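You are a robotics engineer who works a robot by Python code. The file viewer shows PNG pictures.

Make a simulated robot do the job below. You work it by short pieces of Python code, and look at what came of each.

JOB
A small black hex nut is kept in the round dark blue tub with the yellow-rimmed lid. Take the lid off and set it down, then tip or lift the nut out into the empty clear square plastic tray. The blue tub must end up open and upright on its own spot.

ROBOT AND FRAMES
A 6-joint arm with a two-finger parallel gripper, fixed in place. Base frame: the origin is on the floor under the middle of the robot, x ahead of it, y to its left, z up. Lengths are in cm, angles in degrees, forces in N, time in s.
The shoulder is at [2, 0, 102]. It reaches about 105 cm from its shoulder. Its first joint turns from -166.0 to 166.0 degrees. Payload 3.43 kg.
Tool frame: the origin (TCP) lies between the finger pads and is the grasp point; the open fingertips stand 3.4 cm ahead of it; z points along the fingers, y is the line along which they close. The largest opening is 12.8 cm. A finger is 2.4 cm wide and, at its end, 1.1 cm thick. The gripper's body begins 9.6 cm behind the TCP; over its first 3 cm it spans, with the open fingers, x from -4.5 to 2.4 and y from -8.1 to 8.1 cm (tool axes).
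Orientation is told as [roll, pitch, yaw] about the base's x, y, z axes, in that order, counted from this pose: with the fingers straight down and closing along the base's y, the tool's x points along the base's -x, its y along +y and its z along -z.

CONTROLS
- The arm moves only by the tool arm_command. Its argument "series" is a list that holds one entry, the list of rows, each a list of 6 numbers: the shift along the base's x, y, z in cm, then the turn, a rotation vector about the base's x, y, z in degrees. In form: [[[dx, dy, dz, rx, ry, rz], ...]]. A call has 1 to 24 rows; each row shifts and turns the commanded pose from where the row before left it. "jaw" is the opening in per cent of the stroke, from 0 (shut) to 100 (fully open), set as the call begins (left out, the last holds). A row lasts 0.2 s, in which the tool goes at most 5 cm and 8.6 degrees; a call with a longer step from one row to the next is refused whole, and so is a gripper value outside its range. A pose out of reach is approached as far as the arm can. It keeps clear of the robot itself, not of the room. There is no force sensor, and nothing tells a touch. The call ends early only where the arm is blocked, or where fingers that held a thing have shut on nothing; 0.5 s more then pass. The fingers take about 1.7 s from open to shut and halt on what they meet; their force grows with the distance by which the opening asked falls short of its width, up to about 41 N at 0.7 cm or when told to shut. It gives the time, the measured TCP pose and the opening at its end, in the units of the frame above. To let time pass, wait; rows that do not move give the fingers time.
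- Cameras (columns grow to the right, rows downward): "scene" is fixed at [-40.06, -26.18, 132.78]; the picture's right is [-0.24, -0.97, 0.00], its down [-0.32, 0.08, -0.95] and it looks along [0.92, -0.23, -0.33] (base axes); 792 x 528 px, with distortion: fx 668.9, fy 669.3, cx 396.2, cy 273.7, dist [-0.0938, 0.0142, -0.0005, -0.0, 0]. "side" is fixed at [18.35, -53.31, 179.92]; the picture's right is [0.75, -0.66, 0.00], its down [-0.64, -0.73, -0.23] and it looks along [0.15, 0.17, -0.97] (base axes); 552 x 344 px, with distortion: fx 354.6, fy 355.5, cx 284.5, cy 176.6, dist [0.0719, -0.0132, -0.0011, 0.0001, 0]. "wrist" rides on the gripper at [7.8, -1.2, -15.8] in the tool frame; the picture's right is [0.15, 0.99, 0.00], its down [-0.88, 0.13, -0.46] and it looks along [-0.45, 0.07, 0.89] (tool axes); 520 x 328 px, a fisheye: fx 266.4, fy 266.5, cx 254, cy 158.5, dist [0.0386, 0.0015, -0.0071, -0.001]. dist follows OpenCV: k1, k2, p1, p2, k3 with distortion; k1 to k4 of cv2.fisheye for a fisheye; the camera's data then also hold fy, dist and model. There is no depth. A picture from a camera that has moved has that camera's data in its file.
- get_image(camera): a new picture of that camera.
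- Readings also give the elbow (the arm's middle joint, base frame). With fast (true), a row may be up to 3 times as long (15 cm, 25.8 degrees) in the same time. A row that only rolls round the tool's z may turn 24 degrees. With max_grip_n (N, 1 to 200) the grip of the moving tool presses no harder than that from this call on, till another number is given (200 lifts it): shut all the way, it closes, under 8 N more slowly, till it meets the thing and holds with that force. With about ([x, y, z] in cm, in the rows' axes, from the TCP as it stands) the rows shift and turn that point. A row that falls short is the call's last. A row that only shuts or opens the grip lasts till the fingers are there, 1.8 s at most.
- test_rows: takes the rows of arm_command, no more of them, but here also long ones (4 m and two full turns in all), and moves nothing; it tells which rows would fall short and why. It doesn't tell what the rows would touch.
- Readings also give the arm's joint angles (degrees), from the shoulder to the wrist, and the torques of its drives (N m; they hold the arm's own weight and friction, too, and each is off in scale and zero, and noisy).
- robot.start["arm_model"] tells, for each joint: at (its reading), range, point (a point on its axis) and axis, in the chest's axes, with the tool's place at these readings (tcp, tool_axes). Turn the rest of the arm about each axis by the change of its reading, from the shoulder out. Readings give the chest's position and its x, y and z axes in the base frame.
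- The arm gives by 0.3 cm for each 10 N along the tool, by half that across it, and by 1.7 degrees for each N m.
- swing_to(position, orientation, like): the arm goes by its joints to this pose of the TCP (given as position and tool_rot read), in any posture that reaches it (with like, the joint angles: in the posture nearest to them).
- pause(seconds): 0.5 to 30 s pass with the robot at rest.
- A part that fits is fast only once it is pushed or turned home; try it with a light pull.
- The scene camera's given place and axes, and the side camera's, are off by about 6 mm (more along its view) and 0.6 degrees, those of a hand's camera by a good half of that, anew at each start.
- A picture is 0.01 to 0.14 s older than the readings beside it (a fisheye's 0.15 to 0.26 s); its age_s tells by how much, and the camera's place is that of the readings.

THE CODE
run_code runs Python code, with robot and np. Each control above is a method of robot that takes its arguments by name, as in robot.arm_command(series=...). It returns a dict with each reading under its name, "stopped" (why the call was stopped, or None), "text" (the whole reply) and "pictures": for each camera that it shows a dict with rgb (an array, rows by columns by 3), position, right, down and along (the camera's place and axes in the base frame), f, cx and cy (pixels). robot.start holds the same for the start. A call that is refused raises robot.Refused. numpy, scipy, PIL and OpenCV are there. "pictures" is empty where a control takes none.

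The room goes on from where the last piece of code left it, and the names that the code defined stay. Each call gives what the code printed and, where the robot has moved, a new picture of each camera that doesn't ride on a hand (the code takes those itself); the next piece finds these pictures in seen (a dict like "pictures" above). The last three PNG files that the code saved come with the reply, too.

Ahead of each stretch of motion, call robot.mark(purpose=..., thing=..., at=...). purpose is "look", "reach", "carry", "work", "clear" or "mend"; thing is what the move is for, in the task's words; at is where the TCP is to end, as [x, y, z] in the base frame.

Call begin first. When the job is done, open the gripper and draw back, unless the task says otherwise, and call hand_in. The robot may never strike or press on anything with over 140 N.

Request:
begin()

```text
The code runs in /workdir/runs/start0.
clock: 0.0
position: [42.53, -18.29, 117.36]
tool_rot: [-0.1, -0.2, -0.1]
opening: 12.8
joint angles: [24.3, 0.1, 0.0, 94.5, 0.0, 85.4, -24.3]
joint torques: [0.44, -13.29, -0.43, -10.09, -0.13, -0.03, 0.08]
elbow: [5.87, -1.71, 141.72]
chest position: [0.06, 0.03, 101.87]
chest axes: [[1.0, -0.0004, -0.0002], [0.0004, 1.0, 0.0], [0.0002, 0.0, 1.0]]
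at 0 s; pictures: scene, side
```

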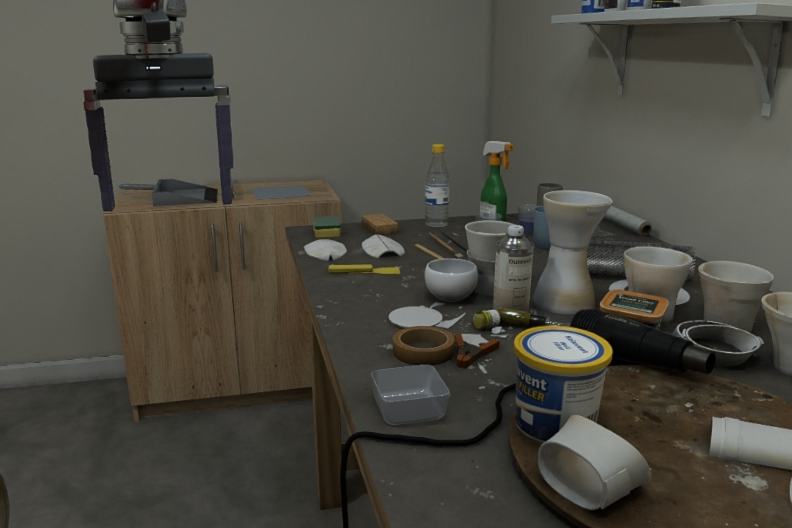

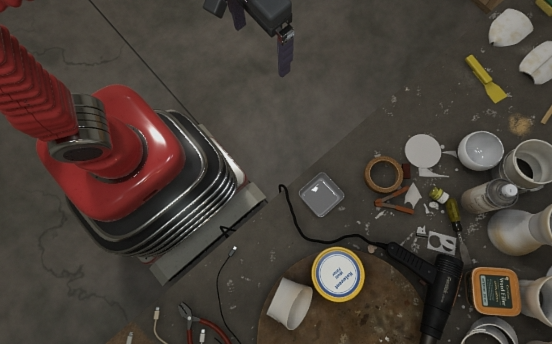

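```python
import cv2, json
from PIL import Image
print({k:(v if k!='pictures' else None) for k,v in robot.start.items()})
P={}
for c in ['scene','side','wrist']:
    r=robot.get_image(camera=c)
    P[c]=r['pictures'][c]
    print(c,{k:v for k,v in P[c].items() if k!='rgb'})
def crop(p,box,s,name):
    im=Image.fromarray(p['rgb'] if isinstance(p,dict) else p).crop(box)
    im=im.resize((im.width*s,im.height*s),Image.BICUBIC); im.save(name)
crop(P['scene'],(350,290,680,528),4,'a.png')
crop(P['side'],(240,140,440,344),5,'b.png')
crop(P['wrist'],(0,0,520,328),2,'c.png')
```

```text
{'stopped': None, 'text': 'clock: 0.0\nposition: [42.53, -18.29, 117.36]\ntool_rot: [-0.1, -0.2, -0.1]\nopening: 12.8\njoint angles: [24.3, 0.1, 0.0, 94.5, 0.0, 85.4, -24.3]\njoint torques: [0.44, -13.29, -0.43, -10.09, -0.13, -0.03, 0.08]\nelbow: [5.87, -1.71, 141.72]\nchest position: [0.06, 0.03, 101.87]\nchest axes: [[1.0, -0.0004, -0.0002], [0.0004, 1.0, 0.0], [0.0002, 0.0, 1.0]]', 'clock': 0.0, 'position': [42.53, -18.29, 117.36], 'tool_rot': [-0.1, -0.2, -0.1], 'opening': 12.8, 'joint angles': [24.3, 0.1, 0.0, 94.5, 0.0, 85.4, -24.3], 'joint torques': [0.44, -13.29, -0.43, -10.09, -0.13, -0.03, 0.08], 'elbow': [5.87, -1.71, 141.72], 'chest position': [0.06, 0.03, 101.87], 'chest axes': [[1.0, -0.0004, -0.0002], [0.0004, 1.0, 0.0], [0.0002, 0.0, 1.0]], 'pictures': None, 'arm_model': {'at': [24.31, 0.05, 0.0, 94.46, 0.03, 85.38, -24.27], 'range': [[-164.0, 164.0], [-84.0, 118.0], [0.0, 0.0], [2.0, 147.0], [-164.0, 164.0], [-115.0, 115.0], [-172.0, 172.0]], 'point': [[1.98, 0.0, -17.35], [1.98, 0.0, 0.15], [1.98, 0.0, 12.1], [5.65, -1.66, 39.98], [17.61, -7.07, 42.97], [42.42, -18.28, 40.82], [42.44, -18.28, 33.82]], 'axis': [[0.0002, 0.0, -1.0], [0.4117, 0.9113, 0.0001], [0.0, 0.0, 0.0], [0.4117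, 0.9113, 0.0001], [0.9085, -0.4104, -0.0785], [0.4117, 0.9113, 0.0006], [0.0022, -0.0003, -1.0]], 'slides': [False, False, False, False, False, False, False], 'tcp': [42.48, -18.28, 15.72], 'tool_axes': [[-1.0, 0.0007, -0.0022], [0.0007, 1.0, -0.0003], [0.0022, -0.0003, -1.0]]}}
scene {'position': array([-40.06, -26.18, 132.78]), 'right': array([-0.2432, -0.97  ,  0.    ]), 'down': array([-0.3155,  0.0791, -0.9456]), 'along': array([ 0.9172, -0.23  , -0.3253]), 'f': 668.9, 'cx': 396.2, 'cy': 273.7, 'fy': 669.3, 'dist': array([-0.0938,  0.0142, -0.0005, -0.    ,  0.    ]), 'model': 'radial', 'age_s': 0.09}
side {'position': array([ 18.35, -53.31, 179.92]), 'right': array([ 0.7537, -0.6572,  0.    ]), 'down': array([-0.6396, -0.7335, -0.2302]), 'along': array([ 0.1513,  0.1735, -0.9731]), 'f': 354.6, 'cx': 284.5, 'cy': 176.6, 'fy': 355.5, 'dist': array([ 0.0719, -0.0132, -0.0011,  0.0001,  0.    ]), 'model': 'radial', 'age_s': 0.051}
wrist {'position': array([ 34.8 , -19.51, 133.19]), 'right': array([-0.1455,  0.9894, -0.0018]), 'down': array([0.8793, 0.1301, 0.4582]), 'along': array([ 0.4535,  0.0651, -0.8889]), 'f': 266.4, 'cx': 254.0, 'cy': 158.5, 'fy': 266.5, 'dist': array([ 0.0386,  0.0015, -0.0071, -0.001 ]), 'model': 'fisheye', 'age_s': 0.209}
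at 0 s; pictures: a.png, b.png, c.png
```

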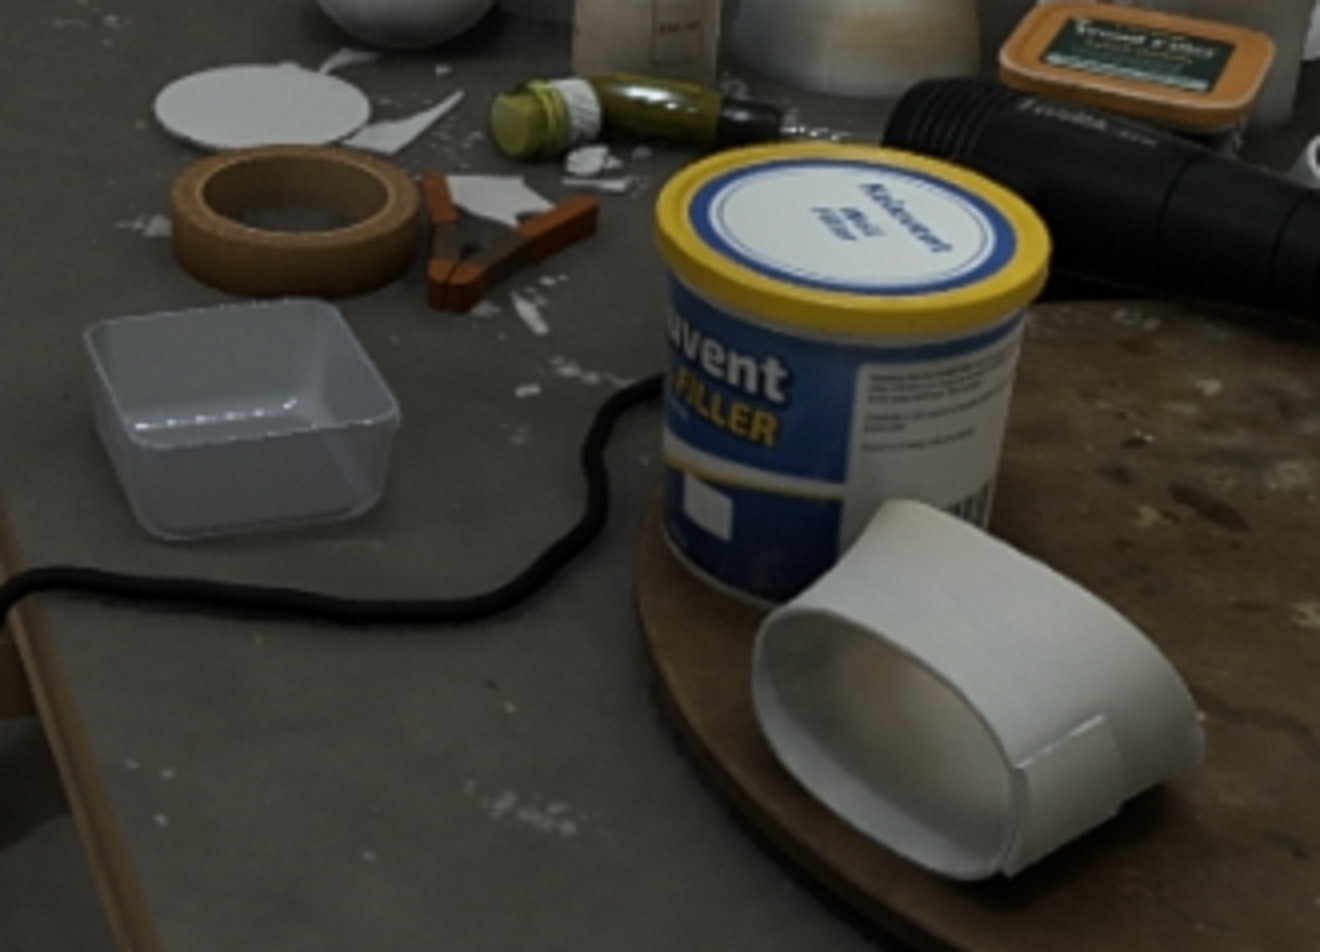

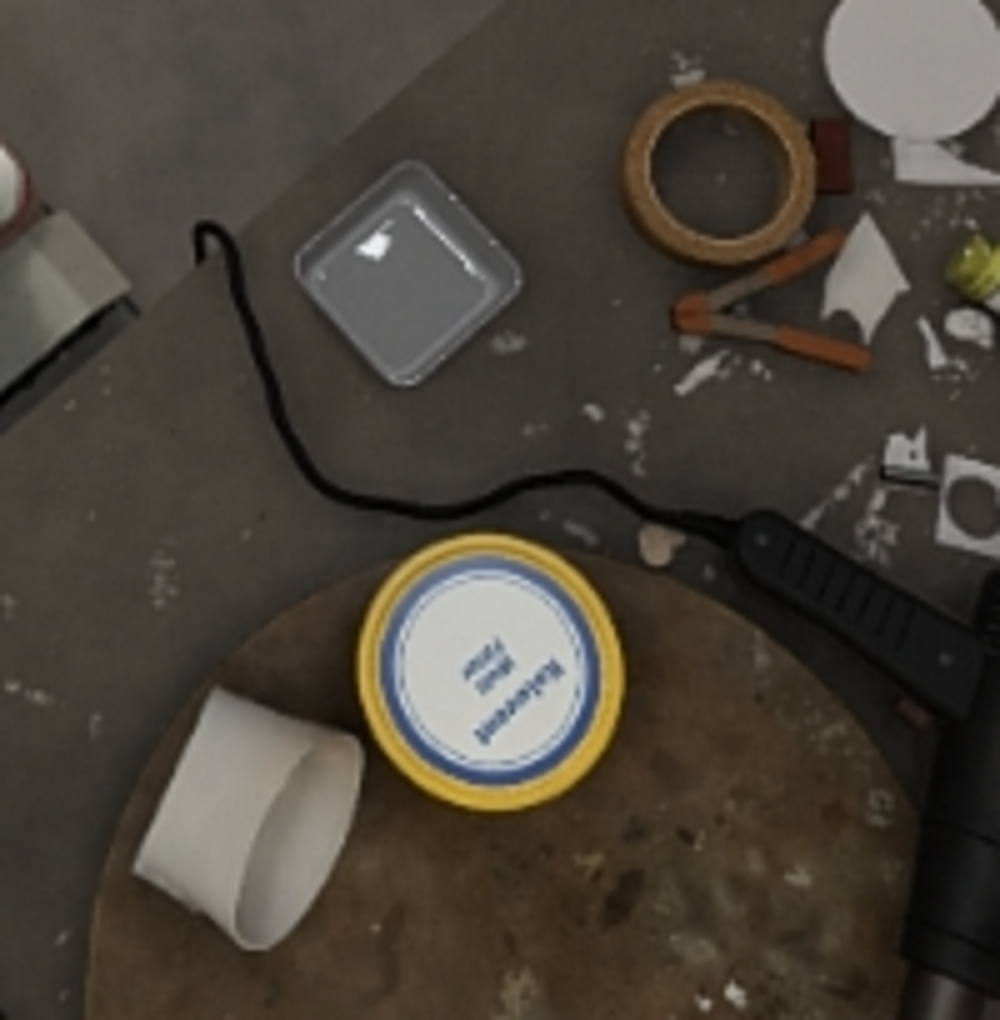

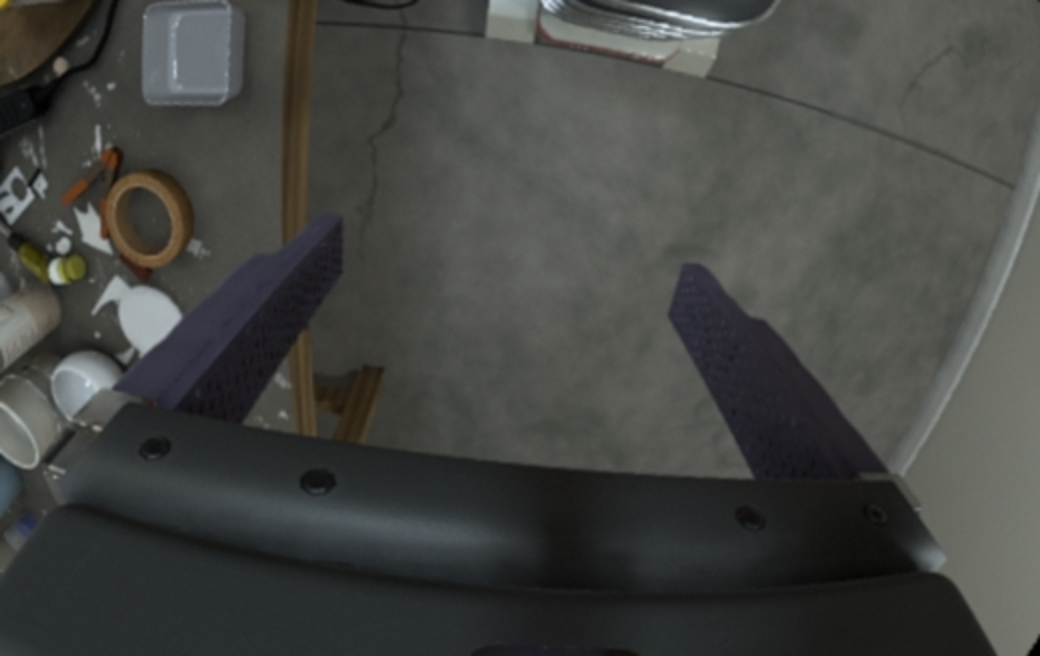

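```python
from scipy.optimize import least_squares
from scipy.spatial.transform import Rotation as Rot
def Kof(p): return np.array([[p['f'],0,p['cx']],[0,p['fy'],p['cy']],[0,0,1.]])
def Rof(p): return np.array([p['right'],p['down'],p['along']])
def ray(p,uv):
    uv=np.array(uv,float).reshape(-1,1,2)
    if p['model']=='fisheye': n=cv2.fisheye.undistortPoints(uv,Kof(p),np.array(p['dist'],float))
    else: n=cv2.undistortPoints(uv,Kof(p),np.array(p['dist'],float))
    n=n.reshape(-1,2); d=np.c_[n,np.ones(len(n))]@Rof(p)
    return d/np.linalg.norm(d,axis=1)[:,None]
def proj(p,X):
    X=np.array(X,float).reshape(-1,3); c=(X-p['position'])@Rof(p).T
    if p['model']=='fisheye': uv,_=cv2.fisheye.projectPoints(c.reshape(-1,1,3),np.zeros(3),np.zeros(3),Kof(p),np.array(p['dist'],float))
    else: uv,_=cv2.projectPoints(c.reshape(-1,1,3),np.zeros(3),np.zeros(3),Kof(p),np.array(p['dist'],float))
    return uv.reshape(-1,2)
def onz(p,uv,z):
    d=ray(p,uv); return p['position']+d*((z-p['position'][2])/d[:,2])[:,None]
def tri(*obs):
    A=np.zeros((3,3));b=np.zeros(3);L=[]
    for p,uv in obs:
        d=ray(p,uv)[0];M=np.eye(3)-np.outer(d,d);A+=M;b+=M@p['position'];L.append((M,p['position']))
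    X=np.linalg.solve(A,b); return X.round(2),[round(np.linalg.norm(M@(X-o)),2) for M,o in L]
sc=lambda x,y:(350+(x+.5)/4-.5,290+(y+.5)/4-.5)
sd=lambda x,y:(240+(x+.5)/5-.5,140+(y+.5)/5-.5)
wr=lambda x,y:((x+.5)/2-.5,(y+.5)/2-.5)
S,D,W=P['scene'],P['side'],P['wrist']
print('lid',tri((S,sc(853,222)),(D,sd(490,671))))
print('tape',tri((S,sc(295,191)),(D,sd(720,172))),tri((S,sc(295,191)),(D,sd(720,172)),(W,wr(142,220))))
print('plate',tri((S,sc(262,107)),(D,sd(915,50))),tri((S,sc(262,107)),(D,sd(915,50)),(W,wr(150,320))))
print('tray1',tri((S,sc(85,330)),(D,sd(412,160))))
print('tray2',tri((S,sc(328,302)),(D,sd(523,279))))
print('tray3',tri((S,sc(398,415)),(D,sd(405,386))))
print('tray4',tri((S,sc(135,445)),(D,sd(296,266))))
print('spots',tri((S,sc(527,390)),(D,sd(593,411))),tri((S,sc(530,313)),(D,sd(700,374))))
print('boardspot',tri((S,sc(1210,387)),(D,sd(797,877))),tri((S,sc(1138,440)),(D,sd(690,837))))
```

```text
lid (array([ 25.33, -63.06,  98.84]), [np.float64(0.08), np.float64(0.08)])
tape (array([ 52.53, -53.74,  88.96]), [np.float64(0.08), np.float64(0.08)]) (array([ 52.14, -53.71,  89.18]), [np.float64(0.05), np.float64(0.32), np.float64(0.29)])
plate (array([ 65.85, -55.95,  86.97]), [np.float64(0.26), np.float64(0.26)]) (array([ 65.01, -55.92,  87.41]), [np.float64(0.13), np.float64(0.69), np.float64(0.58)])
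tray1 (array([ 40.52, -42.77,  90.24]), [np.float64(0.04), np.float64(0.04)])
tray2 (array([ 40.48, -51.28,  90.31]), [np.float64(0.2), np.float64(0.2)])
tray3 (array([ 32.29, -51.26,  90.24]), [np.float64(0.1), np.float64(0.1)])
tray4 (array([ 32.3 , -42.81,  90.27]), [np.float64(0.15), np.float64(0.15)])
spots (array([ 39.43, -58.59,  86.37]), [np.float64(0.11), np.float64(0.11)]) (array([ 44.99, -60.84,  86.42]), [np.float64(0.1), np.float64(0.1)])
boardspot (array([ 30.93, -80.89,  87.79]), [np.float64(0.12), np.float64(0.12)]) (array([ 28.31, -76.3 ,  87.81]), [np.float64(0.11), np.float64(0.11)])
at 0 s; pictures: none, as the robot has not moved
```

```python
def ymask(p):
    h=cv2.cvtColor(p['rgb'],cv2.COLOR_RGB2HSV)
    return ((h[...,0]>17)&(h[...,0]<33)&(h[...,1]>140)&(h[...,2]>70)).astype(np.uint8)
for z in (98.8,98.0):
    q=onz(D,[sd(358,670),sd(626,672),sd(490,532),sd(490,812)],z); print(q, np.linalg.norm(q[0]-q[1]),np.linalg.norm(q[2]-q[3]))
def circ(c,r,z,n=72):
    t=np.linspace(0,2*np.pi,n); return np.c_[c[0]+r*np.cos(t),c[1]+r*np.sin(t),np.full(n,z)]
def overlay(p,box,s,curves,name):
    im=Image.fromarray(p['rgb']).crop(box); im=np.array(im.resize((im.width*s,im.height*s),Image.BICUBIC))
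    cols=[(255,0,0),(0,255,0),(0,255,255),(255,0,255),(255,255,0)]
    for i,c in enumerate(curves):
        uv=(proj(p,c)-box[:2]+.5)*s-.5
        for u in uv: cv2.circle(im,(int(round(u[0])),int(round(u[1]))),1,cols[i%5],-1)
    Image.fromarray(im).save(name)
c=(25.33,-63.06)
cur=[circ(c,5.95,98.7),circ(c,5.95,97.6),circ(c,5.0,87.8)]
overlay(S,(495,310,635,460),8,cur,'a.png')
overlay(D,(295,235,385,325),10,cur,'b.png')
crop(S,(495,310,635,460),8,'c.png')
```

```text
[[ 21.01805657 -59.17931249  98.8       ]
 [ 29.83867772 -66.90251457  98.8       ]
 [ 29.45166686 -58.6668906   98.8       ]
 [ 21.39000033 -67.20322418  98.8       ]] 11.723958713392319 11.74135673736966
[[ 21.04436876 -59.23719526  98.        ]
 [ 29.95197829 -67.03656304  98.        ]
 [ 29.56115075 -58.7197199   98.        ]
 [ 21.41998061 -67.34023822  98.        ]] 11.839579608001708 11.857149210124781
at 0 s; pictures: a.png, b.png, c.png
```

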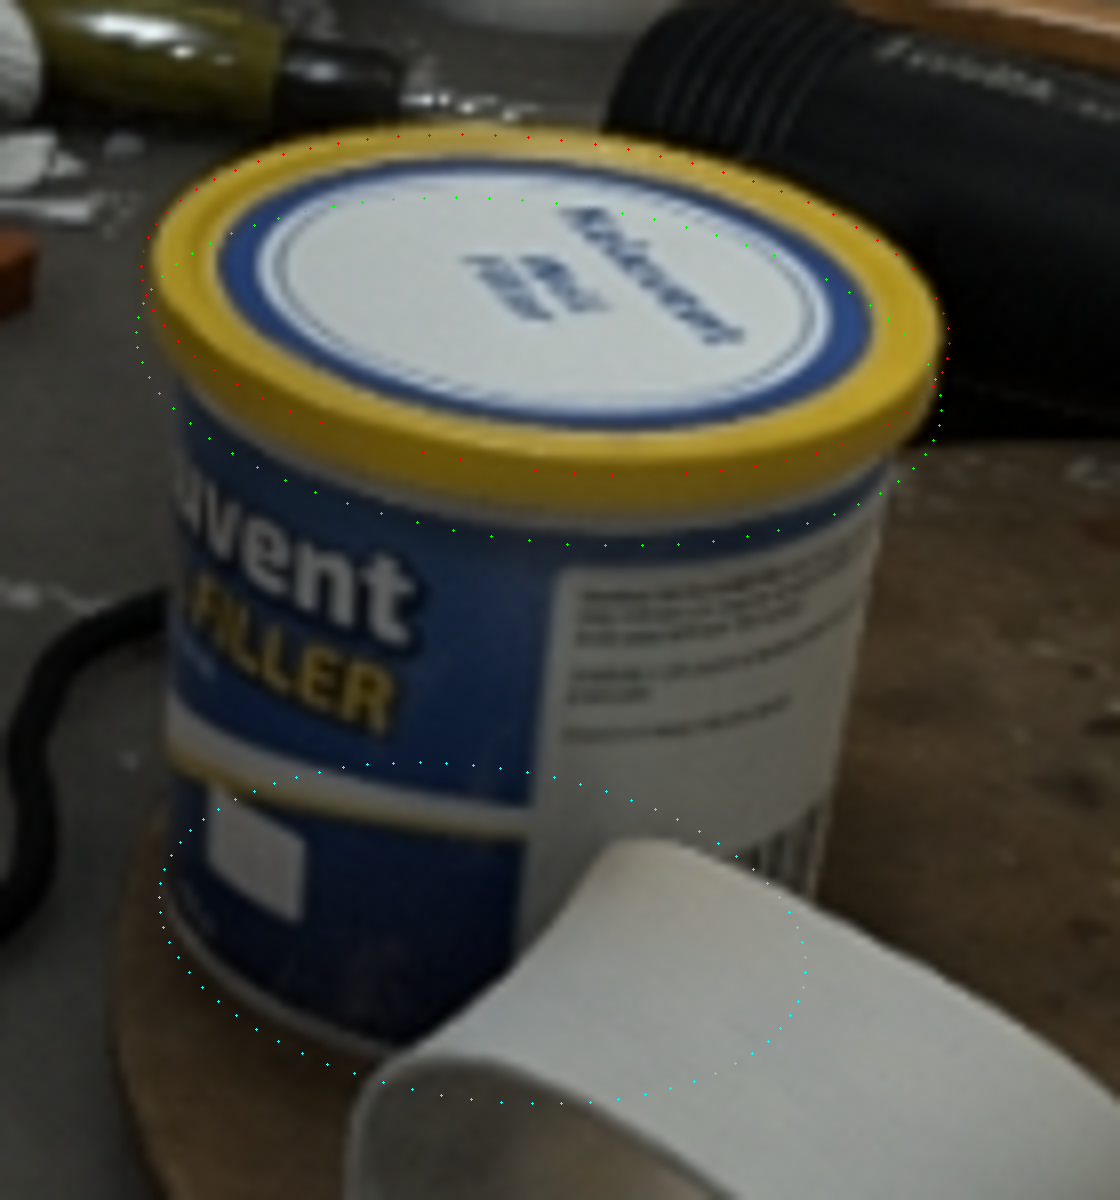

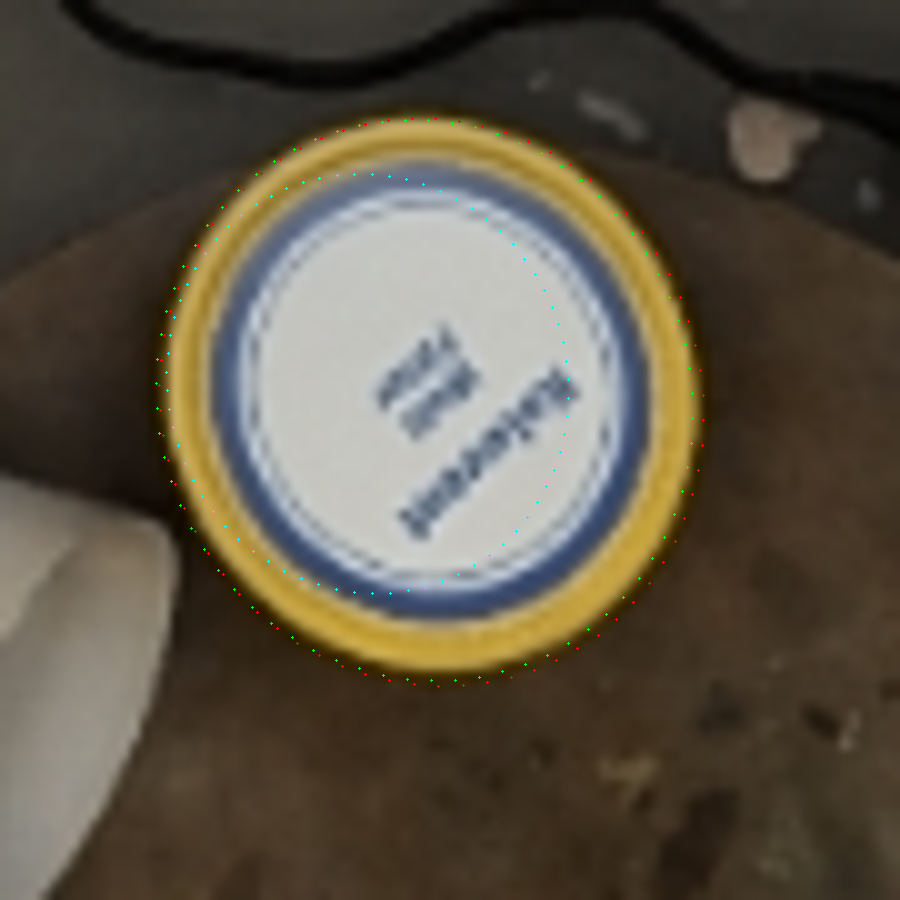

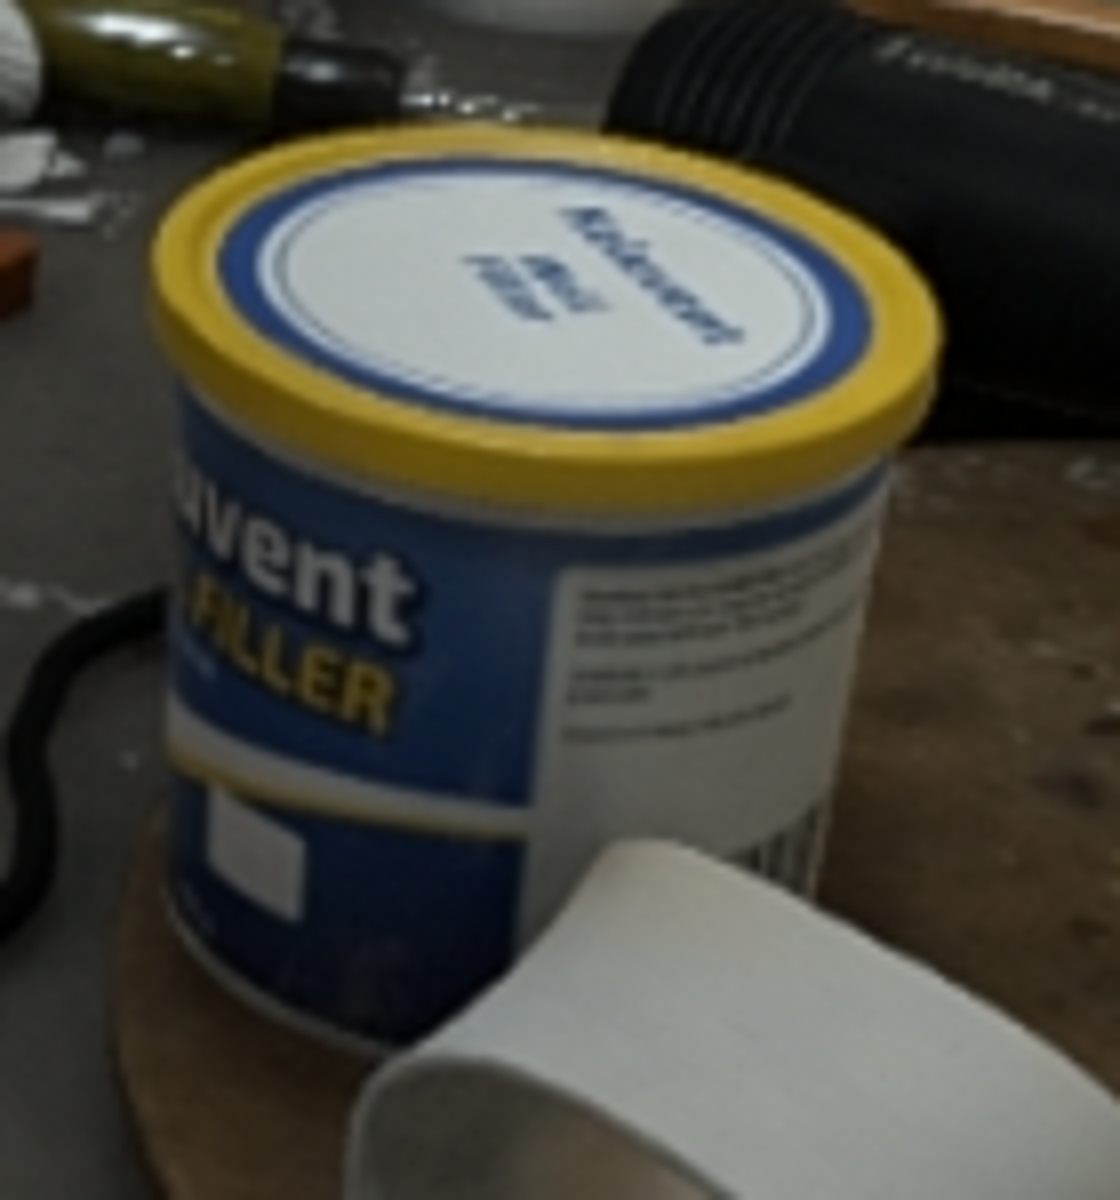

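```python
def ortho(p,z,x0,x1,y0,y1,s,name,step=10):
    xs=np.arange(x0,x1,1/s); ys=np.arange(y1,y0,-1/s)
    X,Y=np.meshgrid(xs,ys); uv=proj(p,np.c_[X.ravel(),Y.ravel(),np.full(X.size,z)]).reshape(*X.shape,2).astype(np.float32)
    im=cv2.remap(p['rgb'],uv[...,0],uv[...,1],cv2.INTER_CUBIC)
    im=np.clip(im*1.4,0,255).astype(np.uint8)
    for x in np.arange(np.ceil(x0/step)*step,x1,step):
        u=int((x-x0)*s); cv2.line(im,(u,0),(u,im.shape[0]),(0,160,0),1); cv2.putText(im,'%g'%x,(u+2,12),0,.45,(255,255,0))
    for y in np.arange(np.ceil(y0/step)*step,y1,step):
        v=int((y1-y)*s); cv2.line(im,(0,v),(im.shape[1],v),(0,160,0),1); cv2.putText(im,'%g'%y,(2,v-2),0,.45,(255,255,0))
    Image.fromarray(im).save(name)
ortho(D,86.4,-15,75,-105,-25,12,'a.png')
crop(S,(60,0,280,230),5,'b.png')
crop(D,(180,0,330,100),7,'c.png')
print(proj(S,[[42.53,-18.29+6.4,117.36-3.4],[42.53,-18.29-6.4,117.36-3.4]]),proj(D,[[42.53,-18.29+6.4,117.36-3.4],[42.53,-18.29-6.4,117.36-3.4]]))
```

```text
[[112.35409901 213.97725488]
 [220.84020917 207.31260069]] [[241.41375272  29.2861267 ]
 [281.63686055  71.99811566]]
at 0 s; pictures: a.png, b.png, c.png
```

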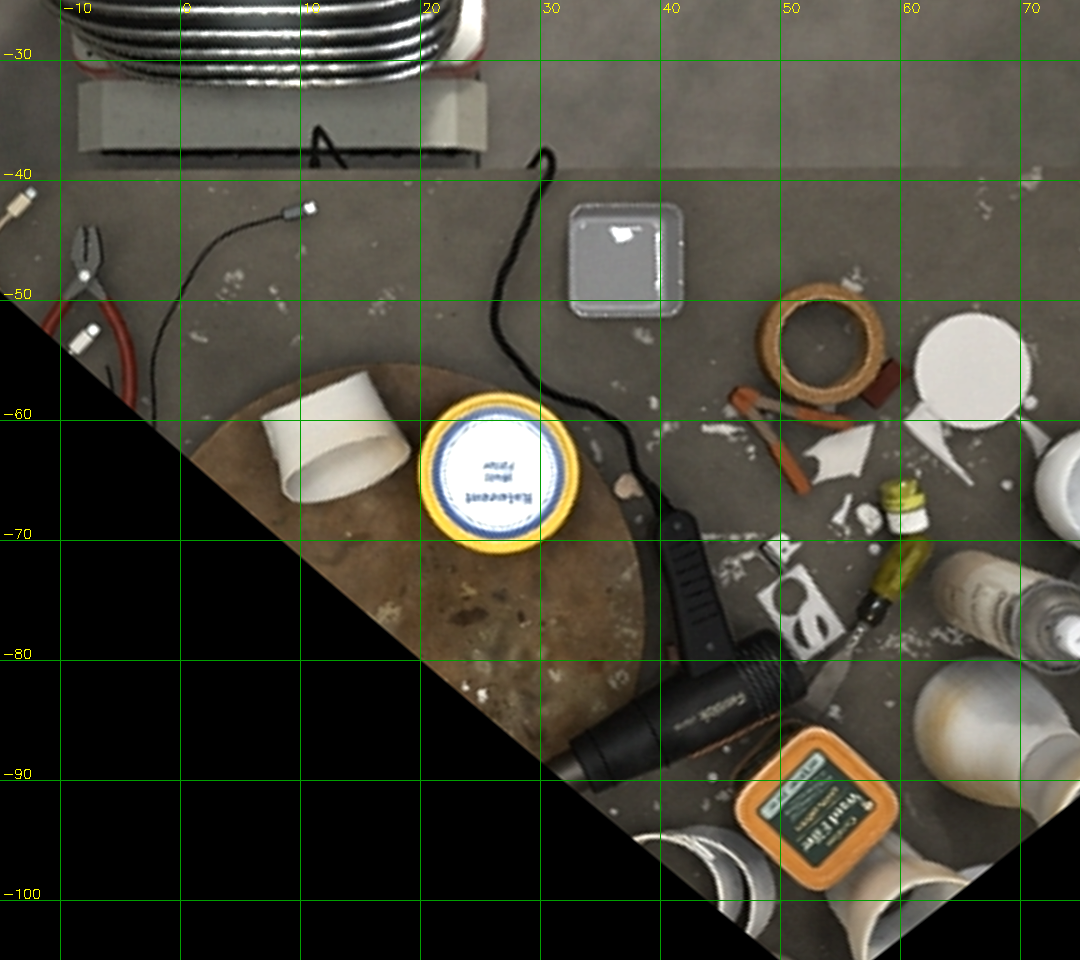

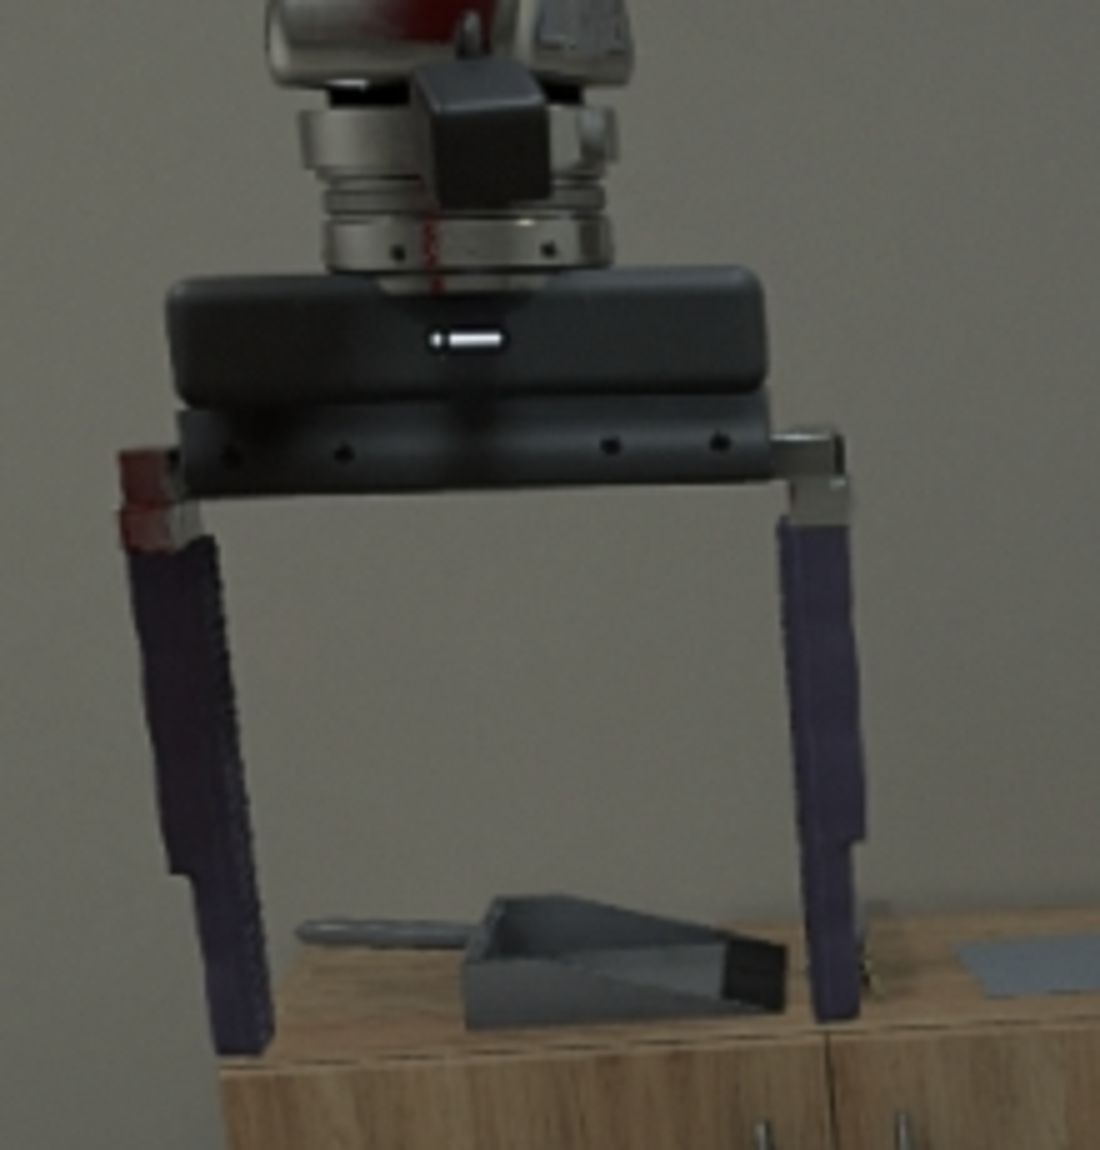

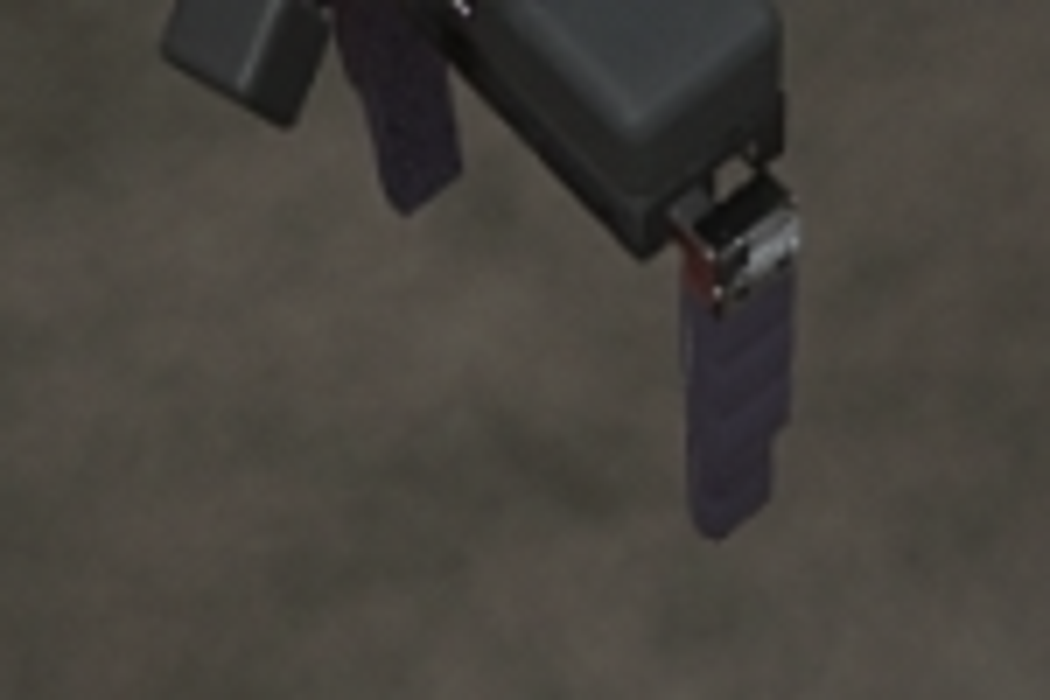

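```python
state={'r':robot.start}
def RR(rpy): return Rot.from_euler('xyz',rpy,degrees=True)
cmd={'p':np.array(robot.start['position'],float),'R':RR(robot.start['tool_rot'])}
def plan(pts,rpy=None,v=4.0,n=None,rnd=3.0,rwin=(0,1)):
    pts=[cmd['p']]+[np.array(q,float) for q in pts]
    path=[pts[0]]
    for i in range(1,len(pts)-1):
        a,b,c=pts[i-1],pts[i],pts[i+1]
        la,lc=np.linalg.norm(a-b),np.linalg.norm(c-b)
        ra=min(rnd,la*(0.5 if i>1 else 1)); rc=min(rnd,lc*(0.5 if i<len(pts)-2 else 1))
        A=b+(a-b)/la*ra; C=b+(c-b)/lc*rc
        for t in np.linspace(0,1,12): path.append((1-t)**2*A+2*t*(1-t)*b+t*t*C)
    path.append(pts[-1]); path=np.array(path)
    s=np.r_[0,np.cumsum(np.linalg.norm(np.diff(path,axis=0),axis=1)+1e-9)]
    R1=cmd['R'] if rpy is None else (rpy if isinstance(rpy,Rot) else RR(rpy))
    rv=(R1*cmd['R'].inv()).as_rotvec(degrees=True)
    if n is None: n=int(min(24,max(2,np.ceil(1.35*max(s[-1]/v,np.linalg.norm(rv)/7.5/(rwin[1]-rwin[0]))))))
    tt=(np.arange(n)+.5)/n; w=np.minimum(1,np.minimum(tt,1-tt)/0.25); u=np.r_[0,np.cumsum(w)]/w.sum()
    Q=np.c_[[np.interp(u*s[-1],s,path[:,k]) for k in range(3)]].T
    ur=np.clip((u-rwin[0])/(rwin[1]-rwin[0]),0,1)
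    rows=np.c_[np.diff(Q,axis=0),np.outer(np.diff(ur),rv)]
    return rows,pts[-1],R1
def show(r):
    print({k:r[k] for k in ('stopped','clock','position','tool_rot','opening','joint angles','joint torques')})
def go(pts,rpy=None,v=4.0,n=None,rnd=3.0,rwin=(0,1),**kw):
    rows,p,R=plan(pts,rpy,v,n,rnd,rwin)
    r=robot.arm_command(series=[rows.tolist()],**kw); state['r']=r
    if r['stopped'] is None: cmd['p']=p; cmd['R']=R
    else: cmd['p']=np.array(r['position'],float); cmd['R']=RR(r['tool_rot']); print(r['text'])
    show(r); return r
def pic(c): return robot.get_image(camera=c)['pictures'][c]
tgt=[25.3,-63.0,107.0]
rows,_,_=plan([tgt],[0,0,-30],v=4.5)
print(robot.test_rows(series=[rows.tolist()])['text'])
robot.mark(purpose='reach',thing='yellow-rimmed lid of the blue tub',at=tgt)
r=go([tgt],[0,0,-30],v=4.5)
W1=pic('wrist'); S1=pic('scene'); D1=pic('side'); r1=r
crop(W1,(0,0,520,328),3,'a.png'); crop(S1,(470,200,680,460),5,'b.png')
```

```text
every row is in reach
{'stopped': None, 'clock': 4.0, 'position': [25.28, -62.91, 106.98], 'tool_rot': [0.0, 0.1, -30.1], 'opening': 12.8, 'joint angles': [69.7, 36.2, 0.0, 58.8, 0.0, 85.2, -39.6], 'joint torques': [0.17, -27.86, -0.22, -10.36, -0.14, 0.09, 0.06]}
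at 4 s; pictures: scene, side, a.png, b.png
```

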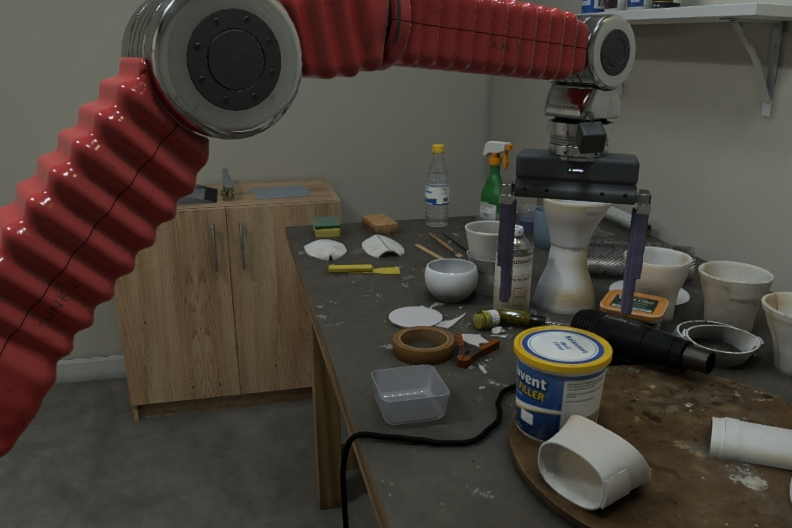

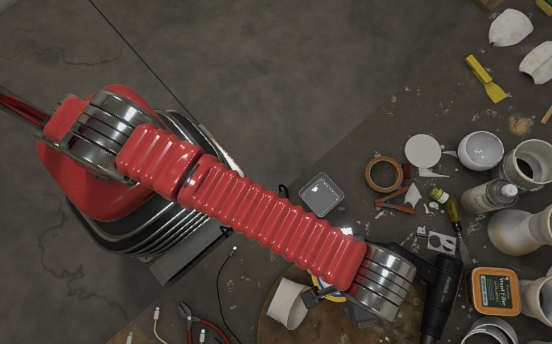

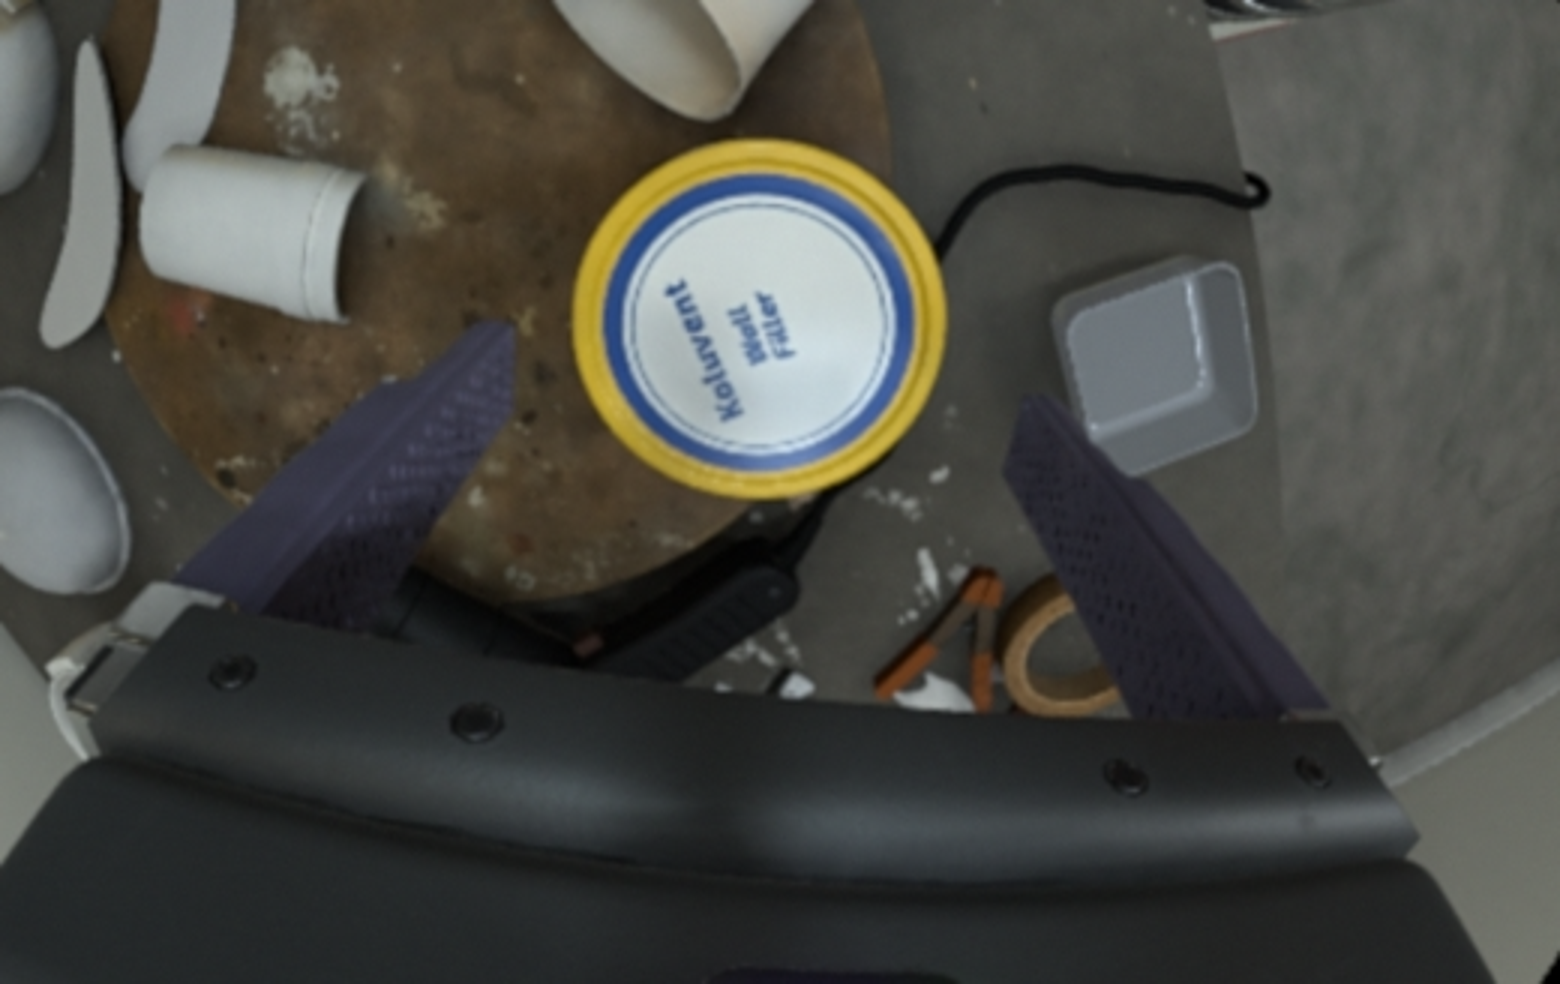

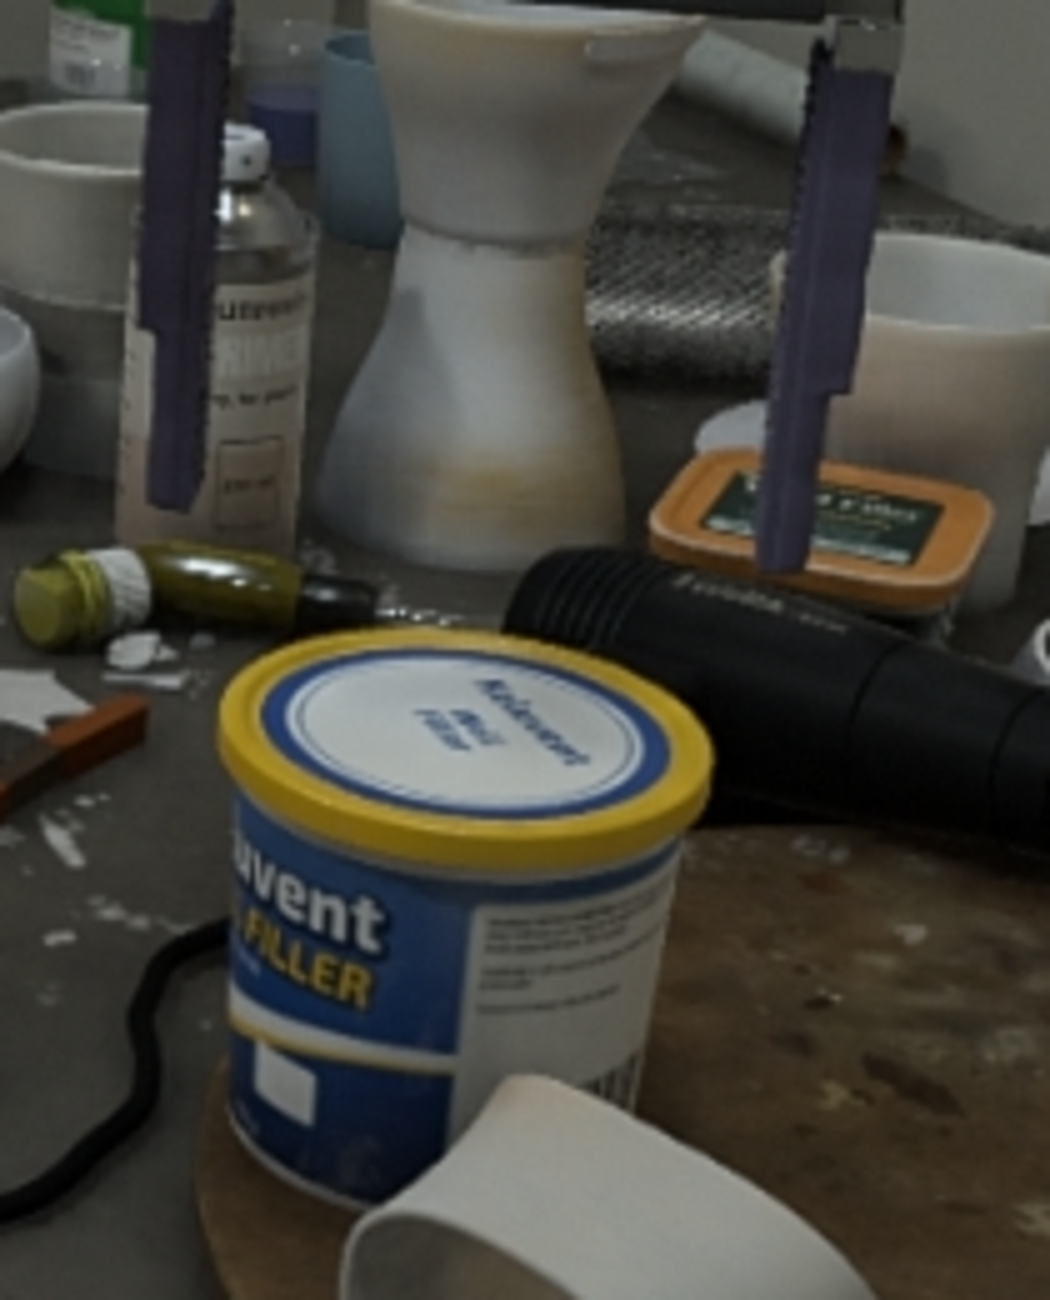

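```python
T0=np.diag([-1.,1,-1])
def toolR(r): return RR(r['tool_rot']).as_matrix()@T0
def t2b(r,X): return np.array(r['position'])+np.array(X,float).reshape(-1,3)@toolR(r).T
def fing(r,o=None):
    o=(r['opening'] if o is None else o)/2
    L=[]
    for s in(-1,1):
        for x in(-1.2,1.2):
            for y in (o,o+1.1):
                for z in np.linspace(0,3.4,8): L.append([x,s*y,z])
    return t2b(r,L)
overlay(W1,(130,30,390,200),6,[fing(r1),circ((25.3,-63),5.85,98.3)],'a.png')
overlay(S1,(480,240,660,380),8,[fing(r1)],'b.png')
overlay(D,(220,0,310,90),10,[fing(robot.start)],'c.png')
```

```text
at 4 s; pictures: a.png, b.png, c.png
```

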